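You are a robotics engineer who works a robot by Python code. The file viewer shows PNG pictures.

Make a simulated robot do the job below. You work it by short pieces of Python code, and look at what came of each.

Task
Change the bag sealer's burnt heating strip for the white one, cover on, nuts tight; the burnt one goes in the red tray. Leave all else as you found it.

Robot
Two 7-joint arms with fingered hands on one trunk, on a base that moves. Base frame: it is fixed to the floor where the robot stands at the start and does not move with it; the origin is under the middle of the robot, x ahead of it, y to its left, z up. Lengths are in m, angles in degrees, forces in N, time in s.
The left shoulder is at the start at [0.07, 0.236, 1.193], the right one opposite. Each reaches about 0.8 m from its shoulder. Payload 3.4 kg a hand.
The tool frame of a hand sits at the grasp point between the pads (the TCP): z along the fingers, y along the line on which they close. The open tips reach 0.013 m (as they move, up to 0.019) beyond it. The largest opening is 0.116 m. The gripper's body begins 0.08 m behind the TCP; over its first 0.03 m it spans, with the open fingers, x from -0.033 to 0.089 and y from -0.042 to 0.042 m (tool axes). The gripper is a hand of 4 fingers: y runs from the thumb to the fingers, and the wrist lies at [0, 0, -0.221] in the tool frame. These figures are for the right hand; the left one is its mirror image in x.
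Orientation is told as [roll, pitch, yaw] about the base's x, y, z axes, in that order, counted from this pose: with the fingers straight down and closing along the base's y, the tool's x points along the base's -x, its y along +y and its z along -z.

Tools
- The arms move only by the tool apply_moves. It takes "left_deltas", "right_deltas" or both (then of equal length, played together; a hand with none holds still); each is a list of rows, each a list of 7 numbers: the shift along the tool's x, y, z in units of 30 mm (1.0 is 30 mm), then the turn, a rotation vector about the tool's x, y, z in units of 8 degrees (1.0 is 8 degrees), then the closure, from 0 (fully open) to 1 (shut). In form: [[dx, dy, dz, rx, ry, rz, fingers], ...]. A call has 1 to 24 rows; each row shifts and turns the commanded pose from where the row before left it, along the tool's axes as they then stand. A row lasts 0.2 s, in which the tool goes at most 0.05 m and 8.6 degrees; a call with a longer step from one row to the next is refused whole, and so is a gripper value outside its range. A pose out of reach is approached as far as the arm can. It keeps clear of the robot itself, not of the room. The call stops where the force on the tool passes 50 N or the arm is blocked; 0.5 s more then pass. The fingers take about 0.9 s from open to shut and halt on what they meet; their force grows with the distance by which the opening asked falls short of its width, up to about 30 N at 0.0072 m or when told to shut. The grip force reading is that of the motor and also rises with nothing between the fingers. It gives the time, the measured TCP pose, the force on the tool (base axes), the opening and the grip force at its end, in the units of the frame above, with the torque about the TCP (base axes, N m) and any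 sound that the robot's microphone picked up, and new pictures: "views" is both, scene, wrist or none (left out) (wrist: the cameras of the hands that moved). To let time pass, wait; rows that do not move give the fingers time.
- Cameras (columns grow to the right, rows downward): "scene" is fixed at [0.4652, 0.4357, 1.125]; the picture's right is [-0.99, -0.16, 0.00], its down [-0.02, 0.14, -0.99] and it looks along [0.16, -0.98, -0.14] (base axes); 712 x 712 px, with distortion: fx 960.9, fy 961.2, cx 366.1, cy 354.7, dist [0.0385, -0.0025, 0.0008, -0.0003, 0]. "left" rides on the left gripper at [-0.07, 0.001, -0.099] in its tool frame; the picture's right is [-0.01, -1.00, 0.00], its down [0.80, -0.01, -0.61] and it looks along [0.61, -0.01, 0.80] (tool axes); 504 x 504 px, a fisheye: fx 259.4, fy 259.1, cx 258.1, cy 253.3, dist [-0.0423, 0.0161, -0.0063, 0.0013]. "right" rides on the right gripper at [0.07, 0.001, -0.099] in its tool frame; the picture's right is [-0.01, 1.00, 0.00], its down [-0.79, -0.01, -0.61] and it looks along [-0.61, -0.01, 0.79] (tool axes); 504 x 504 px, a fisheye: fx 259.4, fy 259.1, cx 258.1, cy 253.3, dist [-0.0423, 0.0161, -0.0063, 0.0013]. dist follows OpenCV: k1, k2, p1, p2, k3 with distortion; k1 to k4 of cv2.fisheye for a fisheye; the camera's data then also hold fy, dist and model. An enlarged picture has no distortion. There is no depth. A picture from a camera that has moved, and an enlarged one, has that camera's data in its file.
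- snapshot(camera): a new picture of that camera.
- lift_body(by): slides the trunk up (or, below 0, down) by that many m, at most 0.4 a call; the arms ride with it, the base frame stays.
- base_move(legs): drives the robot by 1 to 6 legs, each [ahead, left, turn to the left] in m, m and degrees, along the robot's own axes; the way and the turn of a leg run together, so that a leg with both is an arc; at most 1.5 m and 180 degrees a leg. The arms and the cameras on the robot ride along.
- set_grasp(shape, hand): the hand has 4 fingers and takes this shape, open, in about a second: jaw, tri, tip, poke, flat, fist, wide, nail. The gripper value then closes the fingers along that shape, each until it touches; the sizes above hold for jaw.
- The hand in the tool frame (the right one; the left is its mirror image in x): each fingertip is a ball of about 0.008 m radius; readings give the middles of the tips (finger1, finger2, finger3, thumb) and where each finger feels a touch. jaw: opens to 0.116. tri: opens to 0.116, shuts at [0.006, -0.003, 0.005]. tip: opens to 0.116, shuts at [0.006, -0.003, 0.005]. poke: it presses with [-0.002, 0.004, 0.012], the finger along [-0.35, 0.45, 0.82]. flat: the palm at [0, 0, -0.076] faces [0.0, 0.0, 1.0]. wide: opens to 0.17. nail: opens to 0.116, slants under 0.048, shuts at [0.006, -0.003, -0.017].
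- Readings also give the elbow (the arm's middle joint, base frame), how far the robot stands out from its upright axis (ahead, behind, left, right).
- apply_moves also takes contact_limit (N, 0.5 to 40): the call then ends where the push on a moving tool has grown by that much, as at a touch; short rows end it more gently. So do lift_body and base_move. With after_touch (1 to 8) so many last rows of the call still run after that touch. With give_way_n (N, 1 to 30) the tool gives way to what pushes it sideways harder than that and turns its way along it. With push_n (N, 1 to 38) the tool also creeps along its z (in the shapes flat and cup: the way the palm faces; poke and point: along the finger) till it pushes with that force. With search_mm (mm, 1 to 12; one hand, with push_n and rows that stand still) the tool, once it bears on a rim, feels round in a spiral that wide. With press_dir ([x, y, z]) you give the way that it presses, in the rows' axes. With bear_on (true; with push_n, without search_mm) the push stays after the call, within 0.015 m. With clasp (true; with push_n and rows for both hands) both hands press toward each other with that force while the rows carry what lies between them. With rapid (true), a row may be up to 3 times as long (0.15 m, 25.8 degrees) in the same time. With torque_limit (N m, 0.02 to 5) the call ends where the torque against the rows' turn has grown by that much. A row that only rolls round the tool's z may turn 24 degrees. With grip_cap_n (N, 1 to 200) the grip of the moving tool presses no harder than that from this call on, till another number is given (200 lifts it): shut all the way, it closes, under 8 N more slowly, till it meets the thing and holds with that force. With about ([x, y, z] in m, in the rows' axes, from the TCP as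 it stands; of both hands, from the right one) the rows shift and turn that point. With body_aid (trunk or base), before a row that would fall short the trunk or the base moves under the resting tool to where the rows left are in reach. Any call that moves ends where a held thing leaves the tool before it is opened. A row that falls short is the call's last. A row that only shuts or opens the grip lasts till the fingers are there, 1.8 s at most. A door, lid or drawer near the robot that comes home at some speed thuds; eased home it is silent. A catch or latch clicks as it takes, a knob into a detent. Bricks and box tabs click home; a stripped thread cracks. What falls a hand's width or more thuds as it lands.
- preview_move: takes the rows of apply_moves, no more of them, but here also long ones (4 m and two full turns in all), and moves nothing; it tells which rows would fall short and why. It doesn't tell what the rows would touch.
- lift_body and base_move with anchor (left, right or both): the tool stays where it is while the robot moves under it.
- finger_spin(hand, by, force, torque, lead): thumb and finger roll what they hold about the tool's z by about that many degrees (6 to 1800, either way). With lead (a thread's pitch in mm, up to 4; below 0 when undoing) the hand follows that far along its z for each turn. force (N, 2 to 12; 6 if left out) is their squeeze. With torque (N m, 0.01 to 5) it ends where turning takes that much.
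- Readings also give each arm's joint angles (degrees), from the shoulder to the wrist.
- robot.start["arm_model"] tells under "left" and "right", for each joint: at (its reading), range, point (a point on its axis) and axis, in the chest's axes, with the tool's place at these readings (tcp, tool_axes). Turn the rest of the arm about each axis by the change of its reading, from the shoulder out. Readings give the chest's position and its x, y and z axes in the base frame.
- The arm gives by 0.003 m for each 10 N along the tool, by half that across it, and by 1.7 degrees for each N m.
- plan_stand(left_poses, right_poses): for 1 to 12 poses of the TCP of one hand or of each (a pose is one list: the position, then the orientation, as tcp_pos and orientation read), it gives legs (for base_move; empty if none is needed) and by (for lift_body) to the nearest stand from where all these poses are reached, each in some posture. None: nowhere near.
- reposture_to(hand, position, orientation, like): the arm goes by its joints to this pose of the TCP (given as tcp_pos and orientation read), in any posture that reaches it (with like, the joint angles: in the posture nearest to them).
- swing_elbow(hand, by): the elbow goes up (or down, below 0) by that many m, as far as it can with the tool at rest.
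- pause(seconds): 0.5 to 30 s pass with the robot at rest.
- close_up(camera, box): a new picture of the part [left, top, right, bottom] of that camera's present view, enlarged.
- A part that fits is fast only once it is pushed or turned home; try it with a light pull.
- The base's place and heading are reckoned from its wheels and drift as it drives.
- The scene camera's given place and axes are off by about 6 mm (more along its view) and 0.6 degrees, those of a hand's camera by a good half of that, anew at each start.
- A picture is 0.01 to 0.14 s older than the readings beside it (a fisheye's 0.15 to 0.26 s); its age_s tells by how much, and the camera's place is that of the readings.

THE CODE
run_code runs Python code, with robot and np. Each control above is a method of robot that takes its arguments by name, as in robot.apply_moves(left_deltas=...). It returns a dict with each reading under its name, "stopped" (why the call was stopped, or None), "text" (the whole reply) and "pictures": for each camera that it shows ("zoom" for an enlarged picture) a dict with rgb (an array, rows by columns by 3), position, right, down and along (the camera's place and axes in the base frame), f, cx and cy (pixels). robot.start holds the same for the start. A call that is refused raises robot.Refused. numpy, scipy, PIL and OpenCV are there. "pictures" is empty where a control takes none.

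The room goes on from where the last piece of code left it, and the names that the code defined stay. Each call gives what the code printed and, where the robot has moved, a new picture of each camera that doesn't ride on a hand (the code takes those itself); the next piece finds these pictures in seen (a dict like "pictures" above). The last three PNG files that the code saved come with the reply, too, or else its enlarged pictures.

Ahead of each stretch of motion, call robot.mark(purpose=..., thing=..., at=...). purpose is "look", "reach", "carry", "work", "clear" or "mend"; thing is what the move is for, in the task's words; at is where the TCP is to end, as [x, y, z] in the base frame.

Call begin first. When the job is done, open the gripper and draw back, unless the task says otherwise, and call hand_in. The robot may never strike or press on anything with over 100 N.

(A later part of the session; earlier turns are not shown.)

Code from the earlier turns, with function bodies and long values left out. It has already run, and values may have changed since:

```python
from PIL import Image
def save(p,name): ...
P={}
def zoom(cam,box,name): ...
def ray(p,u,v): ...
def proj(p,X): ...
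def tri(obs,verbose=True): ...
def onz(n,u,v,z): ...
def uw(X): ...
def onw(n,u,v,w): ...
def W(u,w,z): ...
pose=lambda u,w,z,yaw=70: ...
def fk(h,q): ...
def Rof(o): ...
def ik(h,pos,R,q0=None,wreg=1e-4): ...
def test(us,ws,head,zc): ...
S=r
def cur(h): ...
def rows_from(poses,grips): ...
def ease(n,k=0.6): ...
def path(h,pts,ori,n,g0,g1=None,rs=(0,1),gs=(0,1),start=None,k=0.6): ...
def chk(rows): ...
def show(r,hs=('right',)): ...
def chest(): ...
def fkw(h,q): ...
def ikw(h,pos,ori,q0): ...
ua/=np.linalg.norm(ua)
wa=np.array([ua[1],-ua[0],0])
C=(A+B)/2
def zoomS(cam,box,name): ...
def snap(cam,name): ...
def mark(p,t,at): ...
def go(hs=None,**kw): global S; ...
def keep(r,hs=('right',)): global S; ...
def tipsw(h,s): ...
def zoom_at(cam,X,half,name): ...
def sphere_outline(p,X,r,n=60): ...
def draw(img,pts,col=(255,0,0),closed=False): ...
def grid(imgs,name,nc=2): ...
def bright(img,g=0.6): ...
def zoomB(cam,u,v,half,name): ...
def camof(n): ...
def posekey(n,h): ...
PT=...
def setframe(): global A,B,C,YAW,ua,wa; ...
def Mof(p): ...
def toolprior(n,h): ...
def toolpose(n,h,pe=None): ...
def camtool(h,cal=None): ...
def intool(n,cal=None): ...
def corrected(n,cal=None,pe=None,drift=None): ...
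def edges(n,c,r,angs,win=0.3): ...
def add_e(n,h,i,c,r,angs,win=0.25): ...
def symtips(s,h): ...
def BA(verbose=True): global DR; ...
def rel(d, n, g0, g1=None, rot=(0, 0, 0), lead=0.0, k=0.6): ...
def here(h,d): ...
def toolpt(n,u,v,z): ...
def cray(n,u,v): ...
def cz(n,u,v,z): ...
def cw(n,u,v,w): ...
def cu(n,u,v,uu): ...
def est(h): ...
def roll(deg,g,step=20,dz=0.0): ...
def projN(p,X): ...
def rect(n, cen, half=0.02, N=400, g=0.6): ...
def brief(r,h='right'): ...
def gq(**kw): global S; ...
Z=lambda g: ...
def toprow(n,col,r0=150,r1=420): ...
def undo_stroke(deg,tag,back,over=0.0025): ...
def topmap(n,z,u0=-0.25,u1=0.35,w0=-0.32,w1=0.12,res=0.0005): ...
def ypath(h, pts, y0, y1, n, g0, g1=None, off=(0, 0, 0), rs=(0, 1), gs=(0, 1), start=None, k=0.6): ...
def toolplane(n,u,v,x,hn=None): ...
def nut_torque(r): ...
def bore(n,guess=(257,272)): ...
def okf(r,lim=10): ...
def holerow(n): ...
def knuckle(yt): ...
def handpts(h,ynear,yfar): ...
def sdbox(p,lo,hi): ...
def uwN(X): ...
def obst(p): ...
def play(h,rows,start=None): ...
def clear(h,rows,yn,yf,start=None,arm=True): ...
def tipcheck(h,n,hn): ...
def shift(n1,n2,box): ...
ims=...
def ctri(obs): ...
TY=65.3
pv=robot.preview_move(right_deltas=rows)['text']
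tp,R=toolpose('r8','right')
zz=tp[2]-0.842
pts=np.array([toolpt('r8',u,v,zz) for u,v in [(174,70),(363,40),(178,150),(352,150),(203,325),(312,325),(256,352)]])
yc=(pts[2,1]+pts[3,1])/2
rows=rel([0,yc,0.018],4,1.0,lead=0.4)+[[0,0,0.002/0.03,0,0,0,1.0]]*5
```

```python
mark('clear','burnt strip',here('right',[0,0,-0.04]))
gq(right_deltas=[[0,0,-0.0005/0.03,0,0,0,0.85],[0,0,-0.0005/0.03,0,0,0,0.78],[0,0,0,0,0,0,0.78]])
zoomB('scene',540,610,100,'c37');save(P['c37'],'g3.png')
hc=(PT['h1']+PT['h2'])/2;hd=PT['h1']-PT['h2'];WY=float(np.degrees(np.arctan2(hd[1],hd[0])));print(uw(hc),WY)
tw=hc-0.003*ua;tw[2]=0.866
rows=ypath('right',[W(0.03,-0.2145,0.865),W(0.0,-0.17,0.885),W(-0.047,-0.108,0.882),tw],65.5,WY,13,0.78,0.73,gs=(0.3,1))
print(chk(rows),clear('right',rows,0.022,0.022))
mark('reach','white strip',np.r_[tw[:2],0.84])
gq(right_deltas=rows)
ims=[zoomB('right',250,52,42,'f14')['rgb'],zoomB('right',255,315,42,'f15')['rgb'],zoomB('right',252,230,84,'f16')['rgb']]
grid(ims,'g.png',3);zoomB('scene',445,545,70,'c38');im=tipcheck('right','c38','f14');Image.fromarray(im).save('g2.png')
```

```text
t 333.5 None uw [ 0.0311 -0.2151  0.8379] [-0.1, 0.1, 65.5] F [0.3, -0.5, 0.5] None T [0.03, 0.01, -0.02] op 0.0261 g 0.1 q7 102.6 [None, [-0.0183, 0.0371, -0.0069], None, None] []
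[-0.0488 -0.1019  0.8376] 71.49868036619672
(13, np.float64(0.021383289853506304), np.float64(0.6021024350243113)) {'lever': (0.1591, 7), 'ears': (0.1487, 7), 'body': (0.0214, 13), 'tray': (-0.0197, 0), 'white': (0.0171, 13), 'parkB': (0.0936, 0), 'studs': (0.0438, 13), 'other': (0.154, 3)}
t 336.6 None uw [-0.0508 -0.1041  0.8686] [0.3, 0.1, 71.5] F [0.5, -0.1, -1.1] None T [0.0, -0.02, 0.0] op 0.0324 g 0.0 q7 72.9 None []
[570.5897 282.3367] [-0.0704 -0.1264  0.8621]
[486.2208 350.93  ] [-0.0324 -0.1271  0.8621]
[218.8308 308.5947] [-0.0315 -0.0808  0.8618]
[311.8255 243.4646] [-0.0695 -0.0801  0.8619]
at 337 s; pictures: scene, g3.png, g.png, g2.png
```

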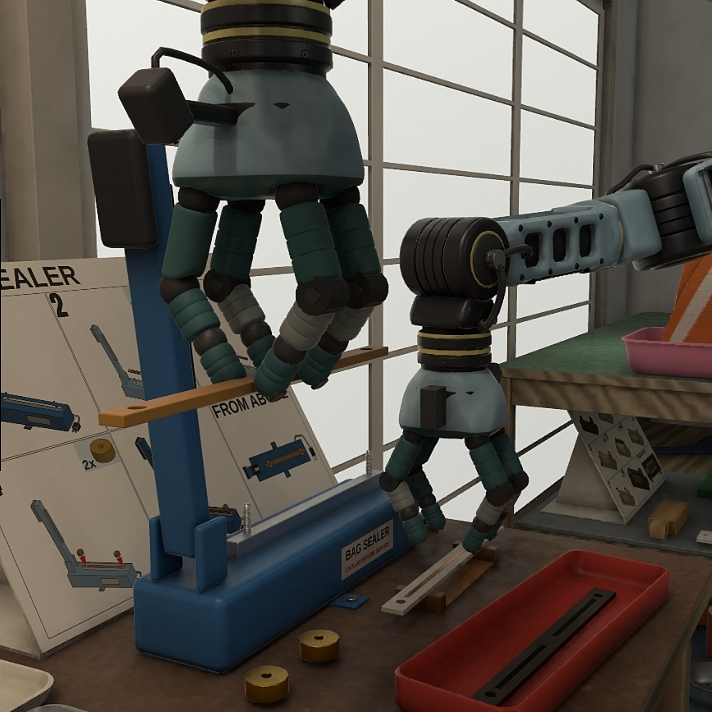

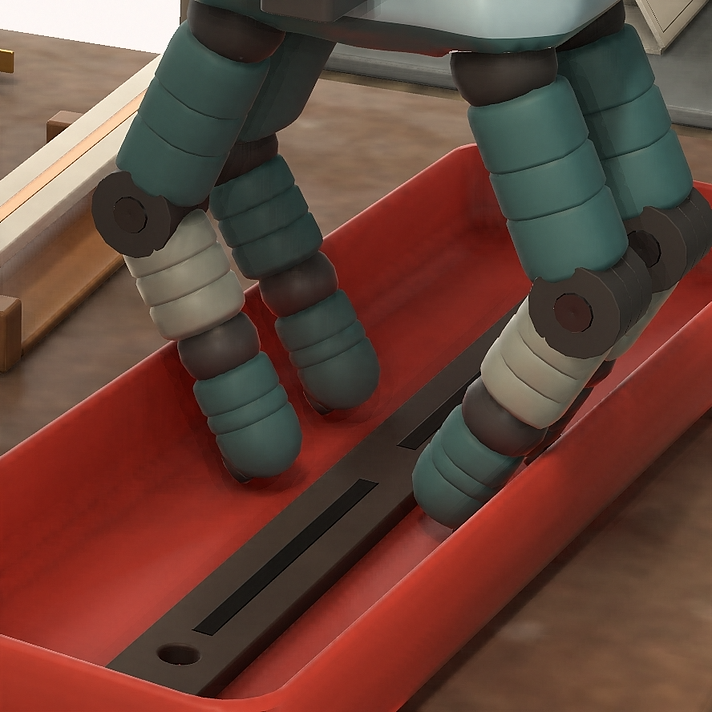

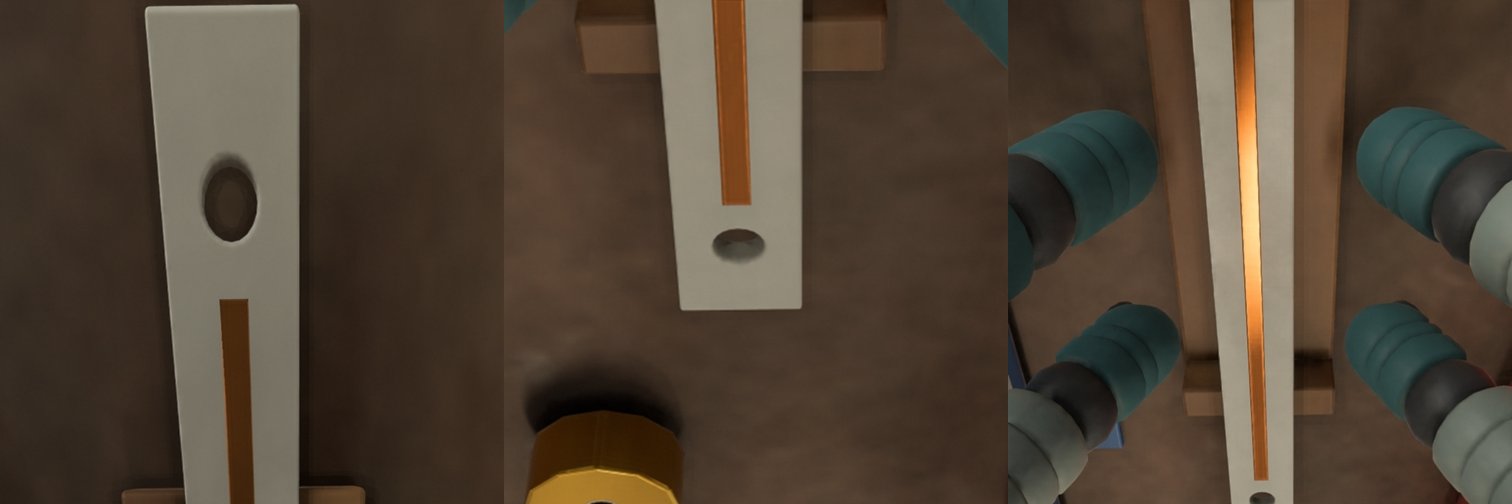

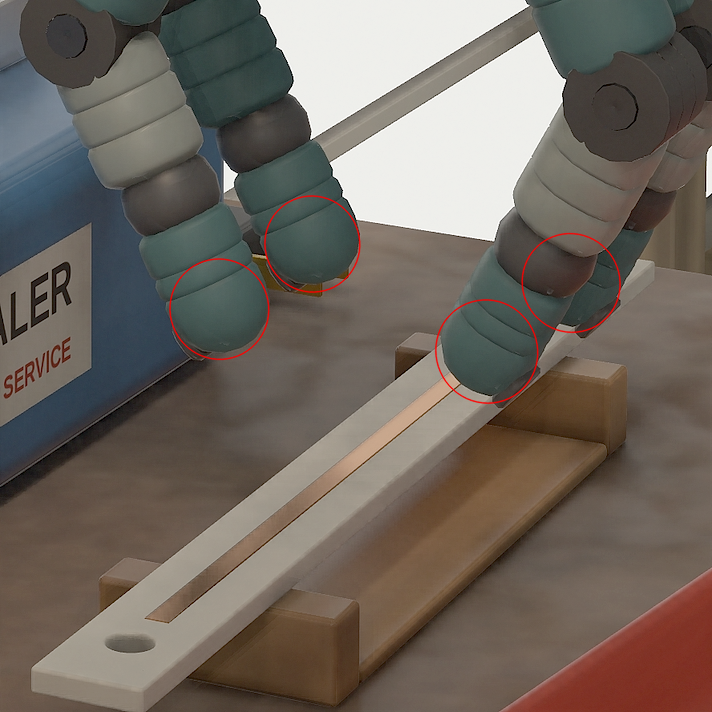

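```python
for zz in (0.029,0.030,0.031):
    a=toolpt('f14',230,197,zz);b=toolpt('f15',235,246,zz);print(a,b,np.linalg.norm(a-b))
print('burnt in hand',toolpt('f10',247,157,0.001),toolpt('f11',251,303,0.001))
zz=0.0305;a=toolpt('f14',230,197,zz);b=toolpt('f15',235,246,zz);ang=np.degrees(np.arctan2(a[1]-b[1],a[0]-b[0]));print(ang)
d=[(a[0]+b[0])/2+0.002,(a[1]+b[1])/2,0.0283];print(d)
gq(right_deltas=rel(d,6,0.73,0.75,rot=(0,0,ang),lead=0.3),contact_limit=3)
ims=[zoomB('right',250,42,42,'f17')['rgb'],zoomB('right',255,335,42,'f18')['rgb'],zoomB('right',252,230,84,'f19')['rgb']]
grid(ims,'g.png',3);zoomB('scene',445,555,55,'c39');im=tipcheck('right','c39','f17');Image.fromarray(im).save('g2.png')
```

```text
[ 0.0928 -0.0029  0.029 ] [-0.0961 -0.0022  0.029 ] 0.18892759659346314
[ 0.093  -0.0029  0.03  ] [-0.0974 -0.0023  0.03  ] 0.19040619635040684
[ 0.0932 -0.003   0.031 ] [-0.0987 -0.0023  0.031 ] 0.19188479610735062
burnt in hand [0.0939 0.0006 0.001 ] [-0.0971  0.0004  0.001 ]
-0.20087548704957794
[np.float64(-0.0004630125854048154), np.float64(-0.0026145116231273964), 0.0283]
t 338.5 None uw [-0.0515 -0.1006  0.8412] [0.2, -0.1, 71.7] F [0.3, -0.6, -0.1] None T [-0.01, 0.01, -0.02] op 0.0297 g 0.0 q7 71.6 None []
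[604.3629 391.702 ] [-0.0708 -0.1233  0.8353]
[498.2998 486.0993] [-0.0328 -0.1242  0.8353]
[159.5293 426.9364] [-0.0316 -0.0778  0.8352]
[276.5417 337.2965] [-0.0696 -0.0769  0.8351]
at 338 s; pictures: scene, g.png, g2.png
```

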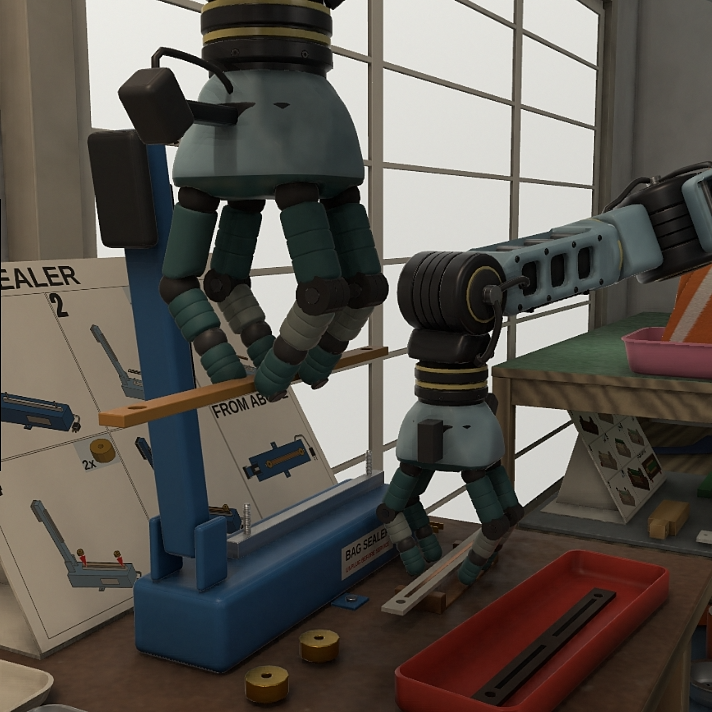

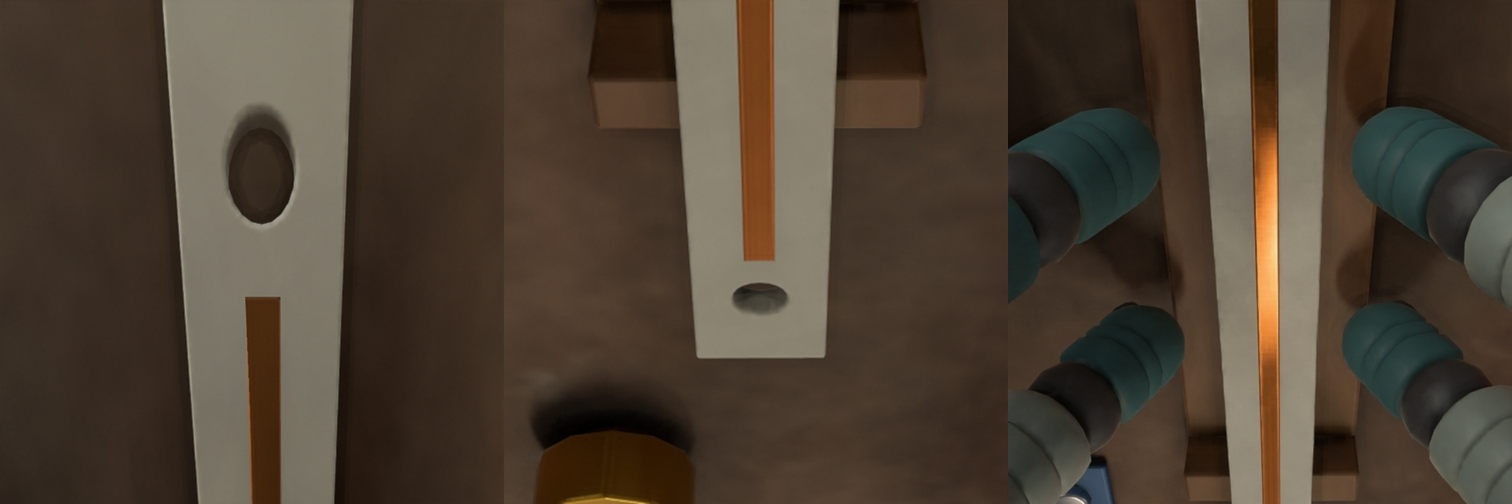

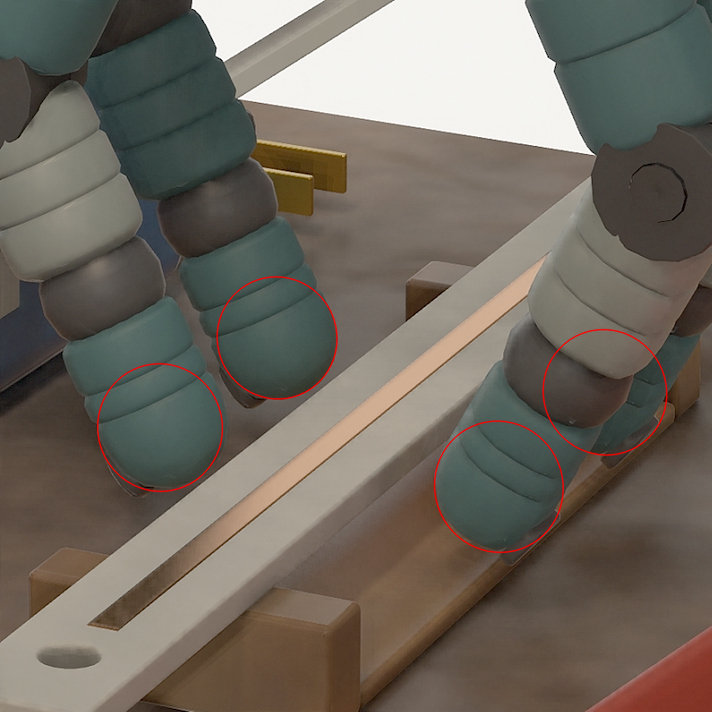

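```python
go(right_deltas=rel([0,0.0008,0.0005],2,0.75,0.8)+Z(1.0),grip_cap_n=12)
ims=[zoomB('right',250,42,42,'f20')['rgb'],zoomB('right',255,335,42,'f21')['rgb'],zoomB('right',252,230,84,'f22')['rgb']]
t=S.get('right_touch')
if t and all(x is not None for x in t):
    mark('carry','white strip',W(-0.002,0,0.8945))
    gq(right_deltas=rel([0,0,-0.03],5,1.0))
    ims+=[zoomB('right',250,42,42,'f23')['rgb'],zoomB('right',255,335,42,'f24')['rgb'],zoomB('right',252,230,84,'f25')['rgb']]
grid(ims,'g.png',3)
```

```text
t 340.3 stopped None
right [0.5171, -0.3493, 0.8385] [0.2, 0.0, 71.6] uw [-0.0516 -0.1014  0.8385] F [-0.1, 0.6, -0.1] T [-0.02, 0.01, 0.01] open 0.0146 grip 12.3
  tips [[0.0188, 0.014, 0.004], [-0.0188, 0.0138, 0.0042], [-0.0192, -0.0158, 0.0042], [0.0193, -0.0143, 0.004]] q [69.4, 34.7, -91.1, 106.6, -110.0, 82.7, 71.7] elbow [-0.3351 -0.2165  1.1116]
  | left_touch: [[-0.0193, 0.0062, 0.0046], [0.0191, 0.0059, 0.004], [0.0192, -0.0069, 0.0038], [-0.0187, -0.007, 0.0044]]
  | right_touch: [[0.0188, 0.0087, 0.0031], [-0.019, 0.0081, 0.0042], [-0.0189, -0.0102, 0.0039], [0.0193, -0.0091, 0.0039]]
  | right joints allow a turn about the tool's z of: [130.0, -240.0]
t 342.0 None uw [-0.0519 -0.1022  0.8691] [0.2, 0.0, 71.6] F [0.9, 0.1, -0.4] None T [0.0, 0.01, 0.0] op 0.0147 g 11.6 q7 72.3 [[0.0186, 0.0088, 0.0037], [-0.0187, 0.008, 0.0041], [-0.0191, -0.0103, 0.0034], [0.0194, -0.0088, 0.0032]] []
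at 342 s; pictures: scene, g.png
```

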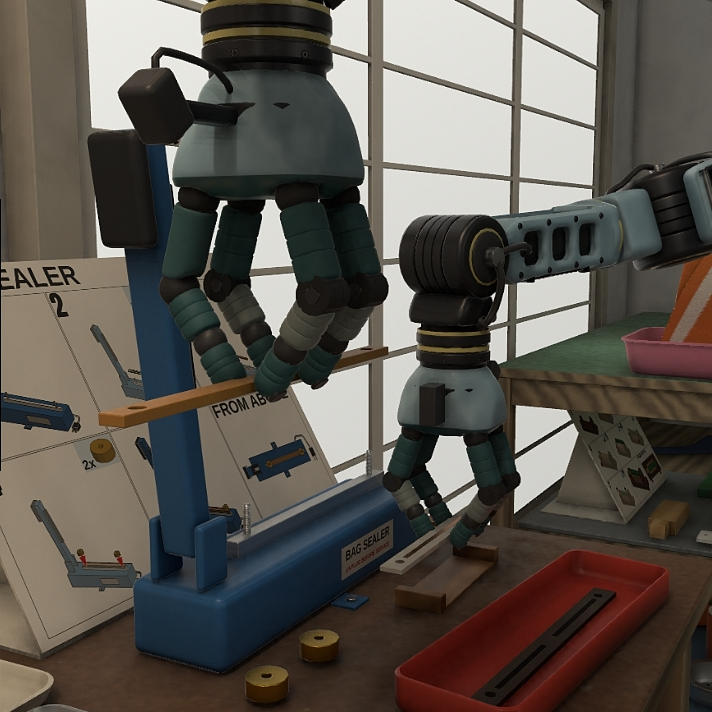

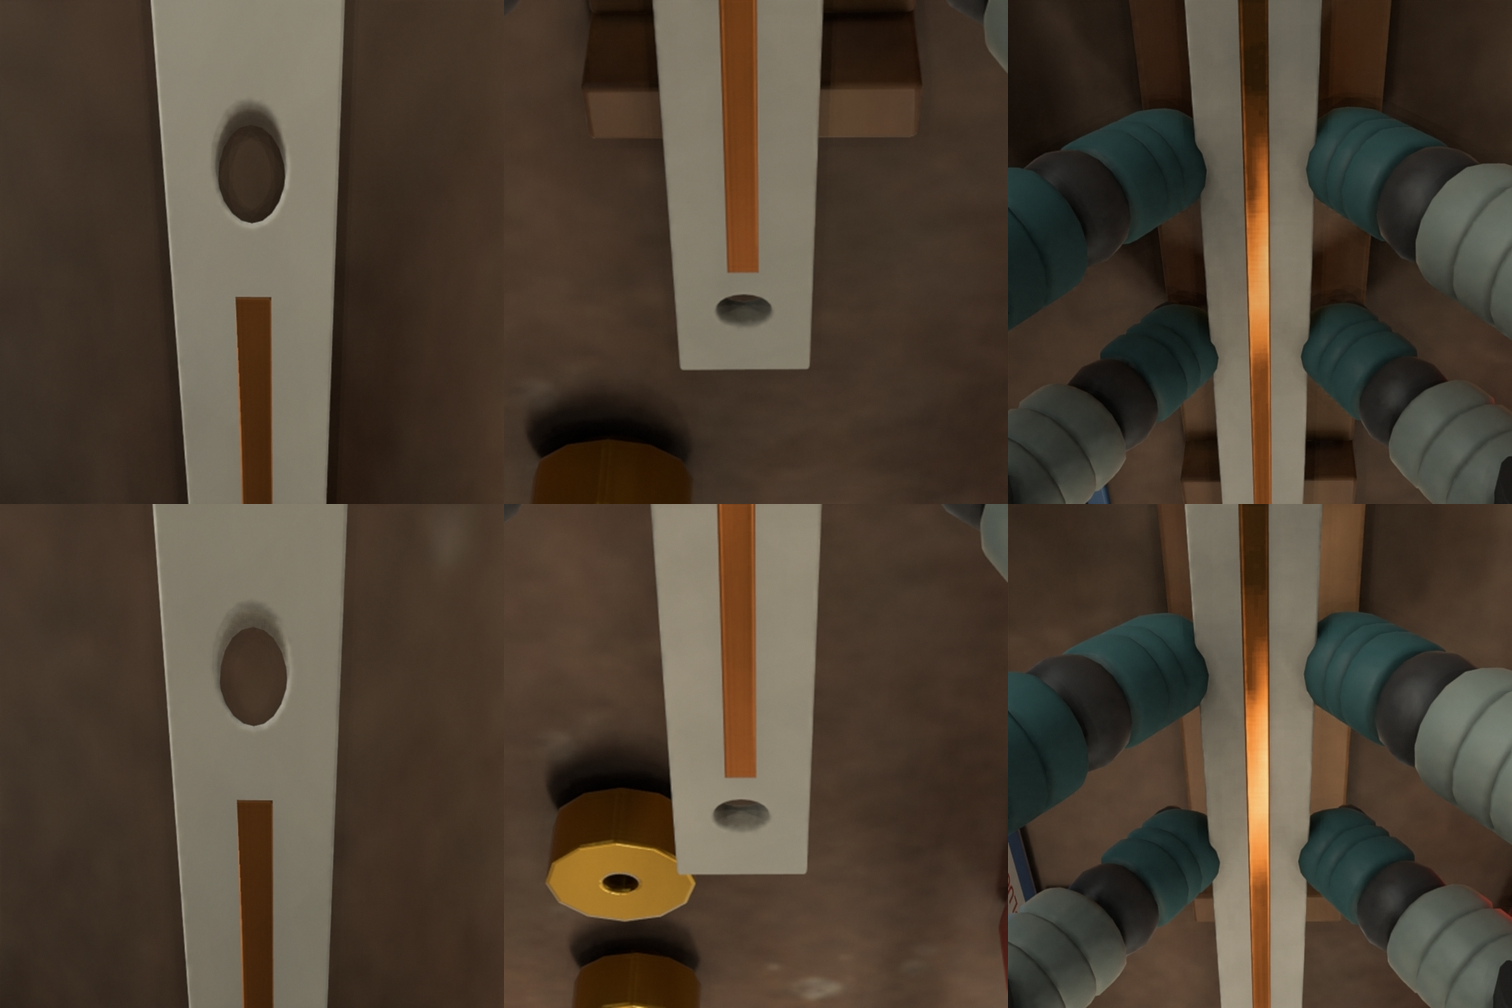

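```python
hB=toolpt('f23',251,161,0.0006);hA=toolpt('f24',237,311,0.0006);print(hB,hA,np.linalg.norm(hA-hB))
inang=np.degrees(np.arctan2(hB[1]-hA[1],hB[0]-hA[0]));print(inang)
Y=YAW+inang;mid=(hA+hB)/2
Rt_=Rof([0,0,Y]);print('check',uw(C+Rt_@(hB-mid)),uw(C+Rt_@(hA-mid)))
rows=ypath('right',[W(-0.04,-0.09,0.915),W(-0.01,-0.025,0.932),W(0,0,0.9205)],71.6,Y,11,1.0,off=mid)
print(chk(rows),clear('right',rows,0.016,0.016))
print([ (uw(p+R@hA).round(3)) for p,R in play('right',rows)])
gq(right_deltas=rows)
ims=[zoomB('right',250,42,42,'f26')['rgb'],zoomB('right',255,335,42,'f27')['rgb']]
grid(ims,'g.png',2);zoomB('scene',250,500,30,'c40');zoomB('scene',368,455,30,'c41');grid([bright(P['c40']['rgb']),bright(P['c41']['rgb'])],'g2.png')
```

```text
[0.0935 0.001  0.0006] [-0.0983 -0.0015  0.0006] 0.19186361687006187
0.7307716043623079
check [-0.0959 -0.      0.9118] [0.0959 0.     0.9118]
(11, np.float64(0.020368474383782302), np.float64(0.07250205159798737)) {'lever': (0.1115, 11), 'ears': (0.1214, 11), 'body': (0.0248, 0), 'tray': (0.0439, 0), 'white': (0.0178, 0), 'parkB': (0.1236, 11), 'studs': (0.0468, 0), 'other': (0.2074, 8)}
[array([ 0.046, -0.103,  0.868]), array([ 0.048, -0.103,  0.878]), array([ 0.05 , -0.101,  0.891]), array([ 0.053, -0.097,  0.905]), array([ 0.056, -0.091,  0.916]), array([ 0.062, -0.081,  0.922]), array([ 0.07 , -0.064,  0.927]), array([ 0.078, -0.046,  0.931]), array([ 0.085, -0.029,  0.932]), array([ 0.09 , -0.017,  0.93 ]), array([ 0.094, -0.007,  0.925]), array([ 0.096, -0.001,  0.921])]
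t 344.7 None uw [-0.0014 -0.0013  0.9222] [-0.1, -0.1, 71.2] F [0.2, 0.3, -0.9] None T [-0.02, 0.0, -0.01] op 0.0147 g 12.0 q7 59.8 [[0.0188, 0.009, 0.0038], [-0.0182, 0.0081, 0.0037], [-0.0197, -0.0102, 0.0036], [0.0196, -0.0089, 0.0035]] []
at 345 s; pictures: scene, g.png, g2.png
```

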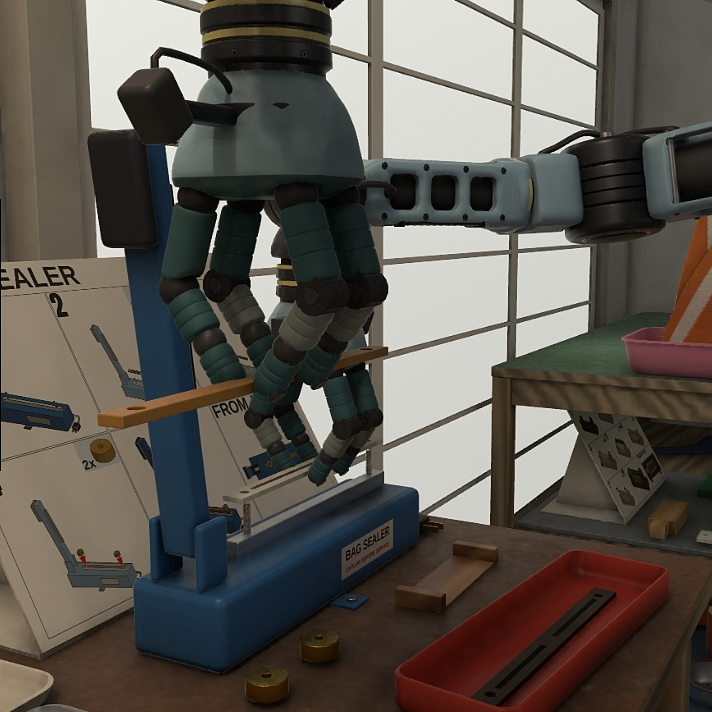

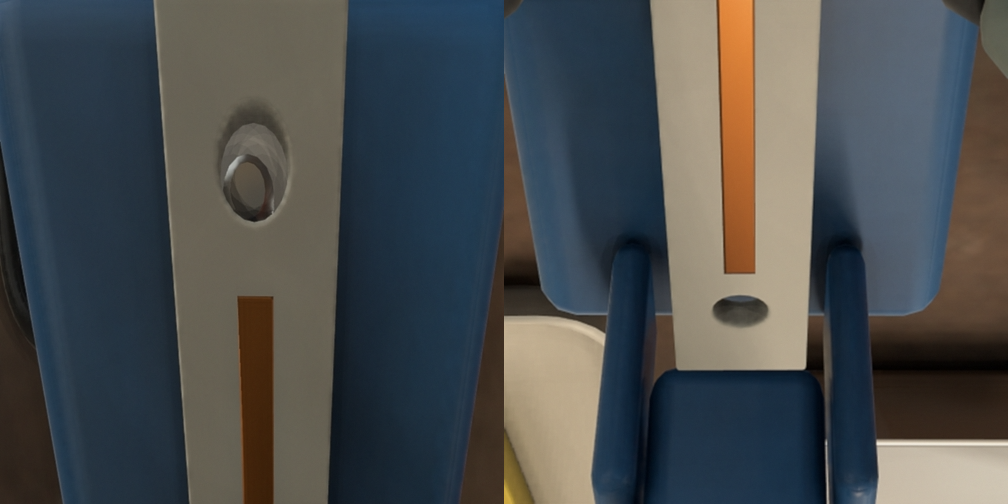

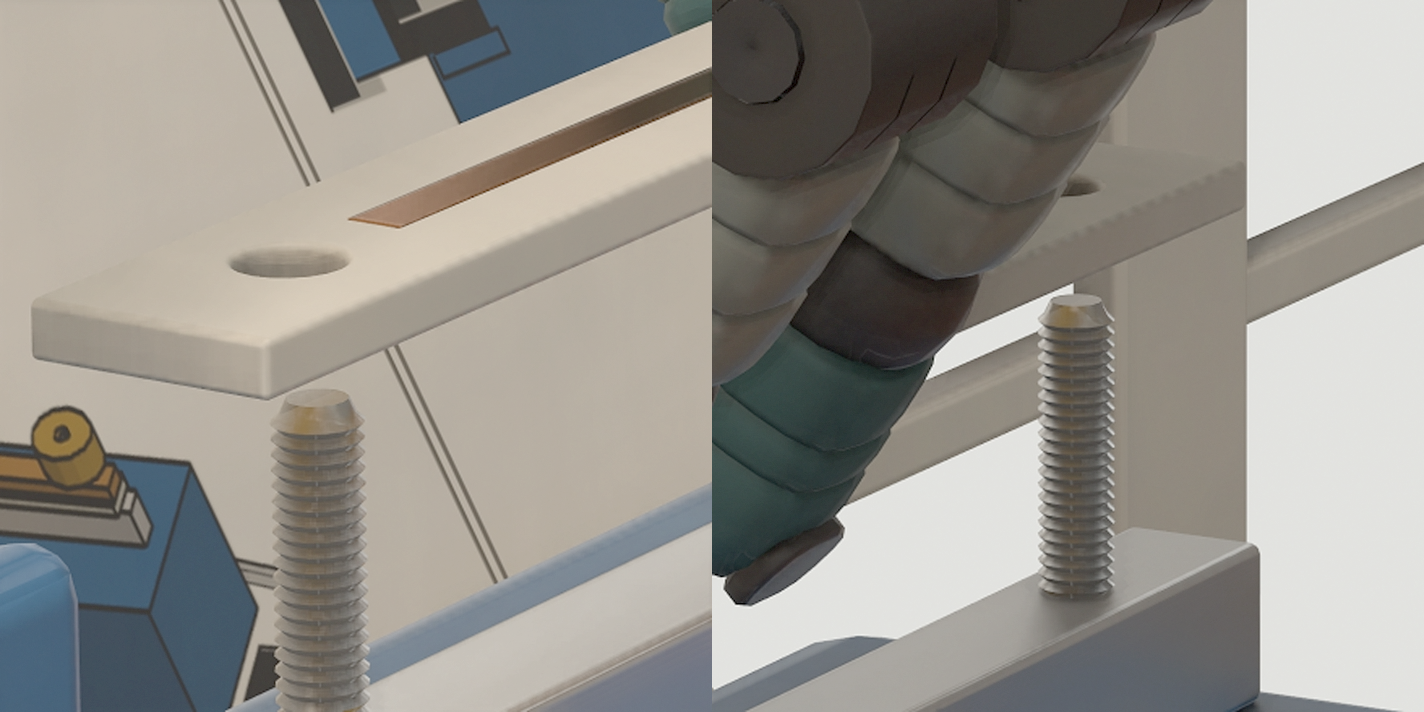

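```python
def scene_off(n,hole,stud,T):
    # sideways offset of hole from stud (perpendicular to the view), as coefficient row for (du,dw) and its value; also the height of the hole
    o,d1=cray(n,*hole);o,d2=cray(n,*stud);D=np.linalg.norm(T-o);s=o+d2*D;hd=np.r_[d2[:2],0];hd/=np.linalg.norm(hd);hpt=o+d1*((s-o)@hd)/(d1@hd)
    nrm=np.array([-hd[1],hd[0],0]);return np.array([nrm@ua,nrm@wa]),(hpt-s)@nrm,hpt[2]-s[2]
oa=scene_off('c40',(289,262),(317,397),PT['tA']);ob=scene_off('c41',(338,186),(364,301),PT['tB']);print(oa,ob)
hB=toolpt('f26',254,161,0.0006);sB=toolpt('f26',247,187,0.0006+ob[2]);print(hB,sB,'hole-stud (u,w)',-(hB-sB)[:2])
hA=toolpt('f27',237,310,0.0006);print(hA)
print('ears now',toolpt('f27',127,245,0.046),toolpt('f27',339,247,0.046),'ears ref',toolpt('f11',152,257,0.045),toolpt('f11',369,258,0.045))
print('ref burnt',scene_off('c34',(100,443),(106,490),PT['tA']),toolpt('f10',247,157,0.001),toolpt('f10',247,184,0.011),toolpt('f11',251,303,0.001))
```

```text
(array([0.5856, 0.8106]), np.float64(0.0015821265731041096), np.float64(0.008770111639576195)) (array([0.4756, 0.8797]), np.float64(0.0020034744306129727), np.float64(0.009081390289181313))
[0.0935 0.0013 0.0006] [0.0943 0.0001 0.0097] hole-stud (u,w) [ 0.0008 -0.0012]
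[-0.0981 -0.0014  0.0006]
ears now [-0.1511 -0.0239  0.046 ] [-0.1517  0.015   0.046 ] ears ref [-0.1534 -0.0194  0.045 ] [-0.1537  0.0205  0.045 ]
ref burnt (array([0.5857, 0.8105]), np.float64(0.0009566300611739334), np.float64(0.009145732496399384)) [0.0939 0.0006 0.001 ] [0.0949 0.0001 0.011 ] [-0.0971  0.0004  0.001 ]
at 345 s; pictures: none, as the robot has not moved
```

```python
keep(robot.pause(seconds=0.5))
ims=[zoomB('right',250,42,42,'f28')['rgb'],zoomB('right',255,335,42,'f29')['rgb']]
grid(ims,'g.png',2);zoomB('scene',250,500,30,'c42');zoomB('scene',368,455,30,'c43');grid([bright(P['c42']['rgb']),bright(P['c43']['rgb'])],'g2.png')
```

```text
t 345.2 stopped None
right [0.6284, -0.3358, 0.9221] [-0.2, -0.1, 71.2] uw [-0.0015 -0.0012  0.9221] F [-0.7, 0.3, -0.2] T [0.0, 0.0, 0.01] open 0.0147 grip 11.8
  tips [[0.0188, 0.014, 0.004], [-0.0188, 0.0138, 0.0042], [-0.0192, -0.0158, 0.0042], [0.0193, -0.0143, 0.004]] q [79.0, 17.4, -84.0, 79.0, -101.0, 90.2, 59.8] elbow [-0.256  -0.1768  1.1478]
  | left_mean force: [-0.15, -0.47, -0.37]
  | left_touch: [[-0.0187, 0.0061, 0.0037], [0.019, 0.0062, 0.0045], [0.0188, -0.0072, 0.0042], [-0.0198, -0.0069, 0.0042]]
  | right_mean force: [-0.36, -0.17, -0.07]
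  | right_touch: [[0.0192, 0.0091, 0.0038], [-0.0181, 0.0079, 0.0041], [-0.0191, -0.0109, 0.0044], [0.0184, -0.009, 0.0033]]
at 345 s; pictures: scene, g.png, g2.png
```

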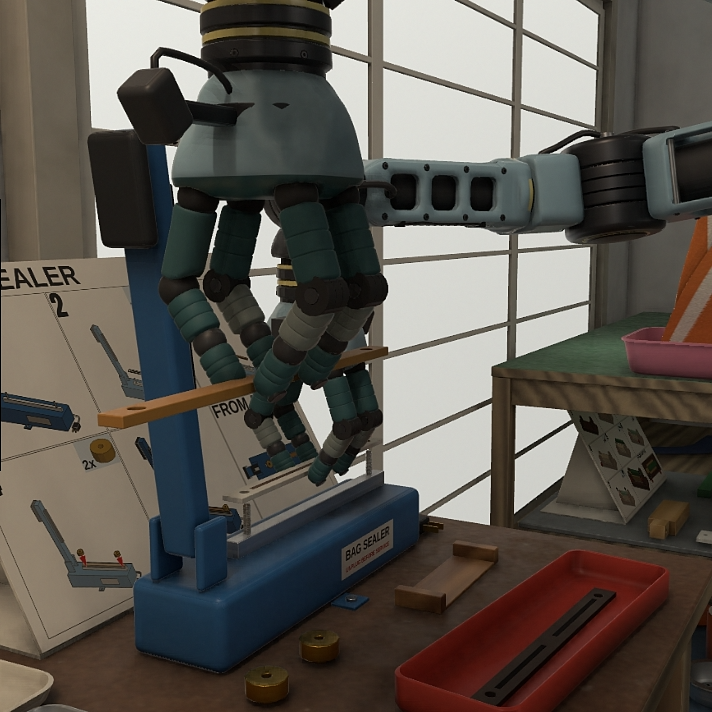

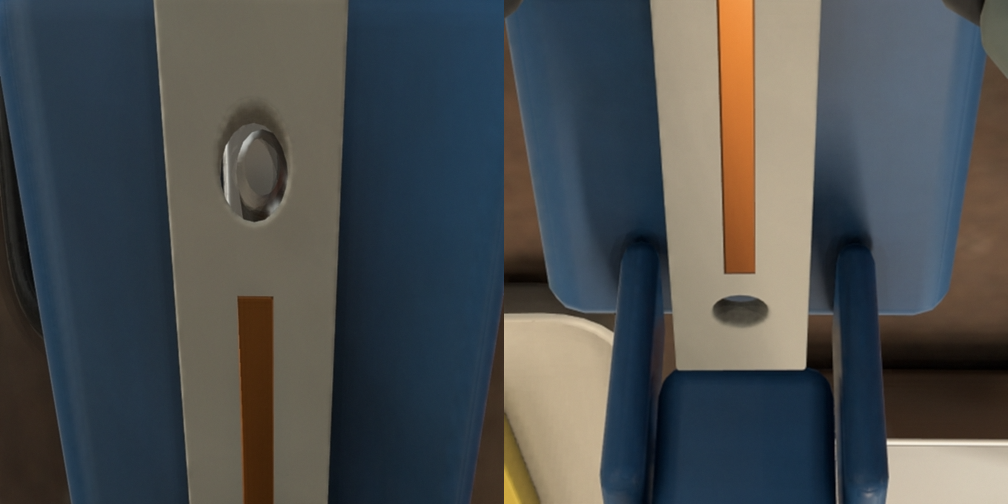

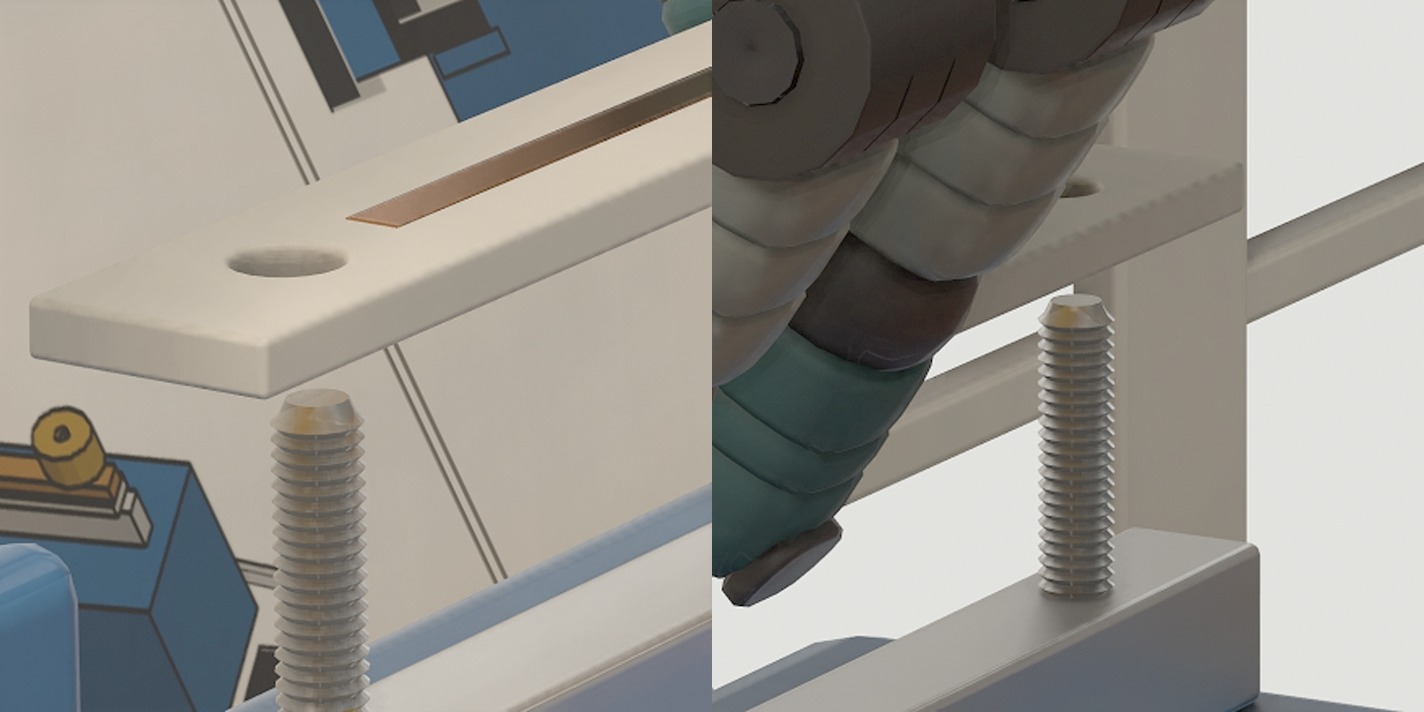

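```python
oa=scene_off('c42',(287,261),(317,397),PT['tA']);ob=scene_off('c43',(339,187),(364,301),PT['tB']);print(oa,ob)
hB=toolpt('f28',254,161,0.0006);sB=toolpt('f28',263,167,0.0006+0.009);dB=-(hB-sB)[:2];print('hole-stud B (u,w)',dB)
M=np.array([[1,0,0],[0,0,1],[oa[0][0],oa[0][1],0],[ob[0][0],0,ob[0][1]]]);y=np.array([dB[0],dB[1],oa[1],ob[1]])
sol=np.linalg.lstsq(M,y,rcond=None)[0];print('du,dwA,dwB',sol,M@sol-y)
```

```text
(array([0.5856, 0.8106]), np.float64(0.0017049054366383974), np.float64(0.008839081420765282)) (array([0.4756, 0.8797]), np.float64(0.0019264004694336757), np.float64(0.009002538546370786))
hole-stud B (u,w) [0.0022 0.0007]
du,dwA,dwB [0.0023 0.0005 0.0008] [ 0.0001  0.0001  0.     -0.0001]
at 345 s; pictures: none, as the robot has not moved
```

```python
gq(right_deltas=rel([0.0023,0.00065,0.003],2,1.0)+Z(1.0)*2,contact_limit=3)
ims=[zoomB('right',250,42,42,'f28')['rgb'],zoomB('right',255,335,42,'f29')['rgb']]
grid(ims,'g.png',2);zoomB('scene',250,500,30,'c42');zoomB('scene',368,455,30,'c43');grid([bright(P['c42']['rgb']),bright(P['c43']['rgb'])],'g2.png')
```

```text
t 346.2 None uw [-0.004   0.0001  0.9189] [-0.2, -0.1, 71.2] F [-0.2, -0.1, -0.4] [0.04, -0.02, -0.93] T [0.0, 0.0, -0.03] op 0.0147 g 11.8 q7 59.8 [[0.0185, 0.0088, 0.0036], [-0.0176, 0.0079, 0.0038], [-0.019, -0.01, 0.0043], [0.019, -0.0088, 0.0048]] []
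at 346 s; pictures: scene, g.png, g2.png
```

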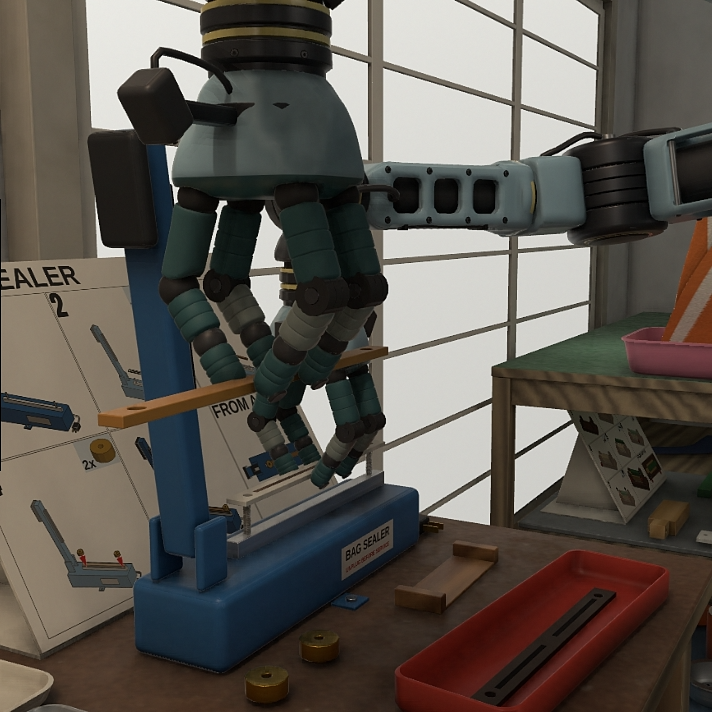

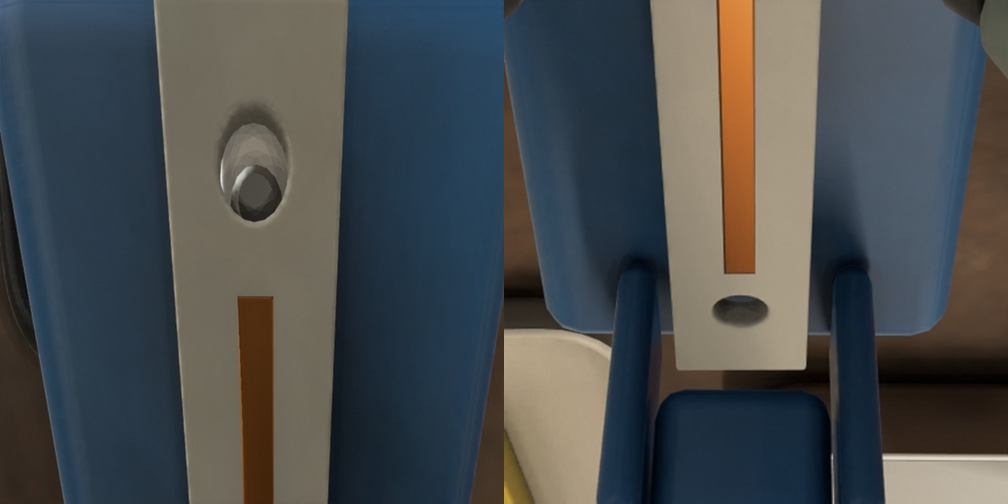

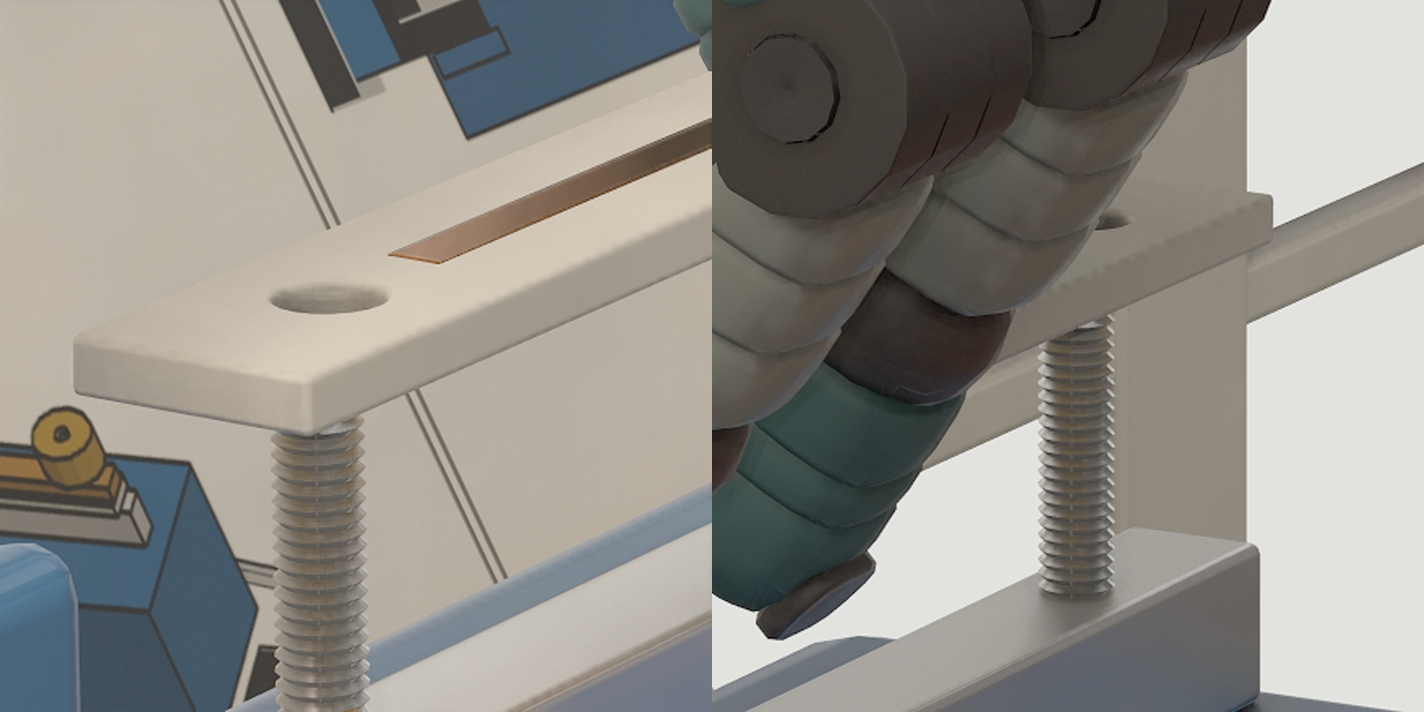

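```python
rows=[[-0.0009/0.03,0,0.001/0.03,0,0,0,1.0]]+[[0,0,0.0015/0.03,0,0,0,1.0]]*5+Z(1.0)*2
gq(right_deltas=rows,contact_limit=1.8)
ims=[zoomB('right',250,42,42,'f28')['rgb'],zoomB('right',255,335,42,'f29')['rgb']]
grid(ims,'g.png',2);zoomB('scene',250,505,30,'c42');zoomB('scene',368,455,30,'c43');grid([bright(P['c42']['rgb']),bright(P['c43']['rgb'])],'g2.png')
```

```text
t 348.1 None uw [-0.0031 -0.0002  0.9102] [-0.2, -0.1, 71.2] F [0.0, 0.6, 0.5] [-0.1, 0.0, 0.16] T [0.01, 0.02, 0.03] op 0.0147 g 12.1 q7 59.6 [[0.019, 0.0086, 0.0046], [-0.0177, 0.0084, 0.0041], [-0.019, -0.0099, 0.0042], [0.0185, -0.0096, 0.0041]] []
at 348 s; pictures: scene, g.png, g2.png
```

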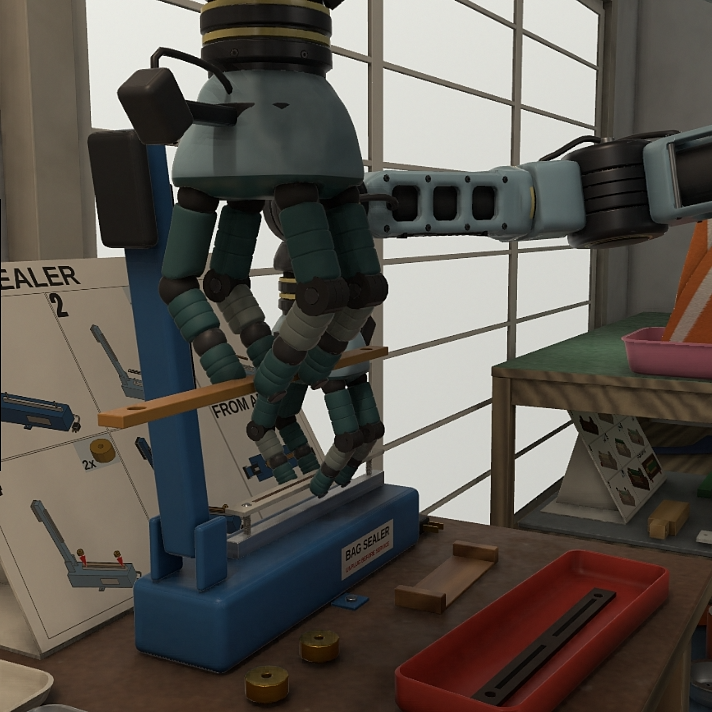

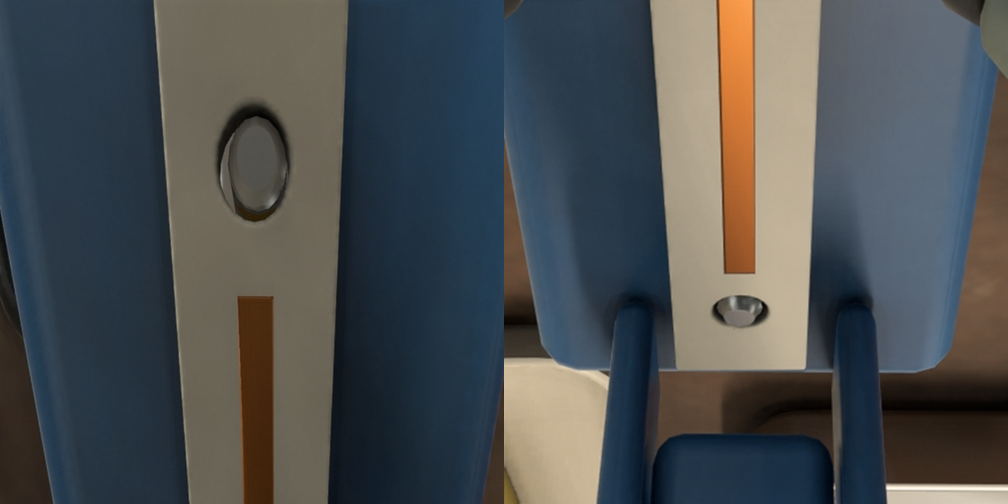

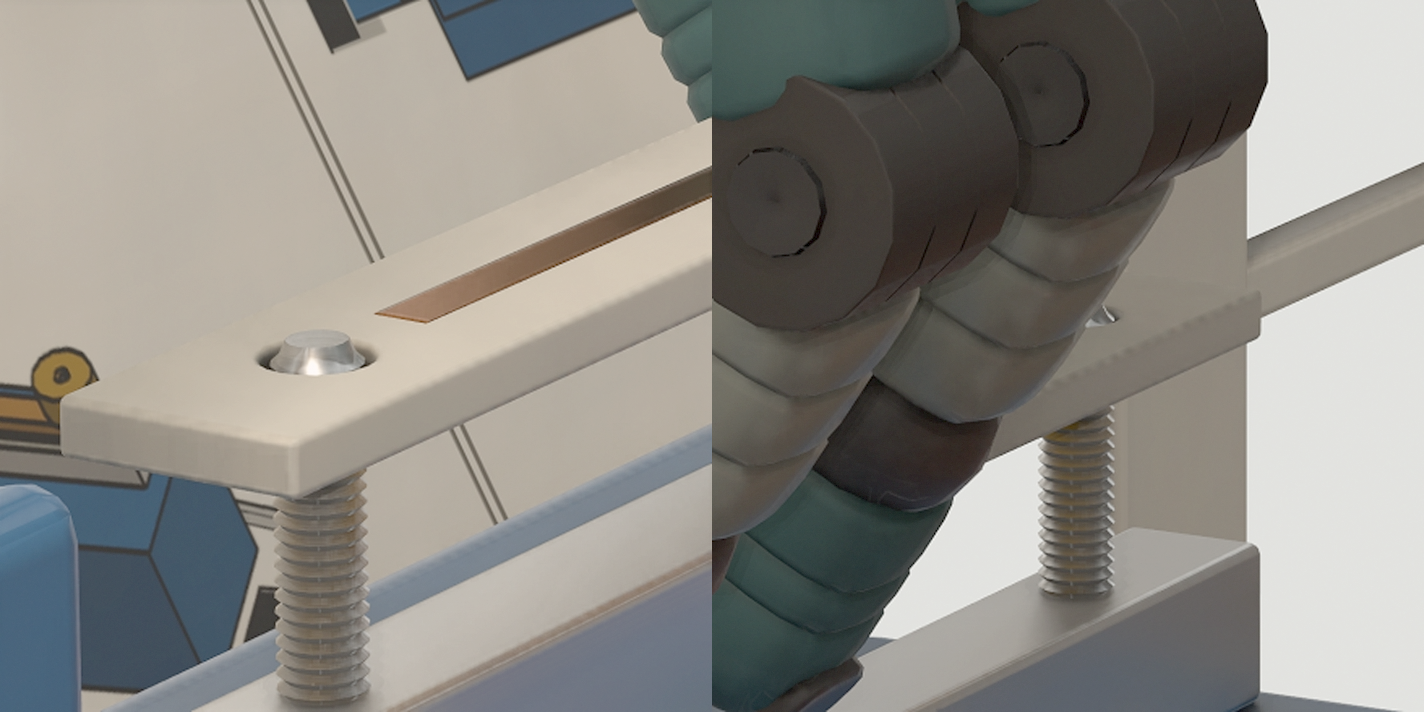

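```python
rows=[[0,0,0.003/0.03,0,0,0,1.0]]*4+[[0,0,0.0015/0.03,0,0,0,1.0]]*5+Z(1.0)*2
gq(right_deltas=rows,contact_limit=2.5)
zoomB('scene',310,490,90,'c44');save(P['c44'],'g2.png')
```

```text
t 350.7 stopped in row 11 (right hand): the force on the tool changed by as much as was asked; the commanded pose now lies on the row's line, as far along as the tool got uw [-0.0017 -0.0004  0.8922] [-0.2, -0.1, 71.2] F [0.2, -0.1, -0.1] [1.58, -0.73, 2.12] T [-0.03, 0.01, -0.05] op 0.0147 g 11.7 q7 59.2 [[0.0192, 0.0091, 0.004], [-0.0187, 0.0078, 0.0034], [-0.0198, -0.0103, 0.0041], [0.019, -0.0095, 0.0046]] []
at 351 s; pictures: scene, g2.png
```

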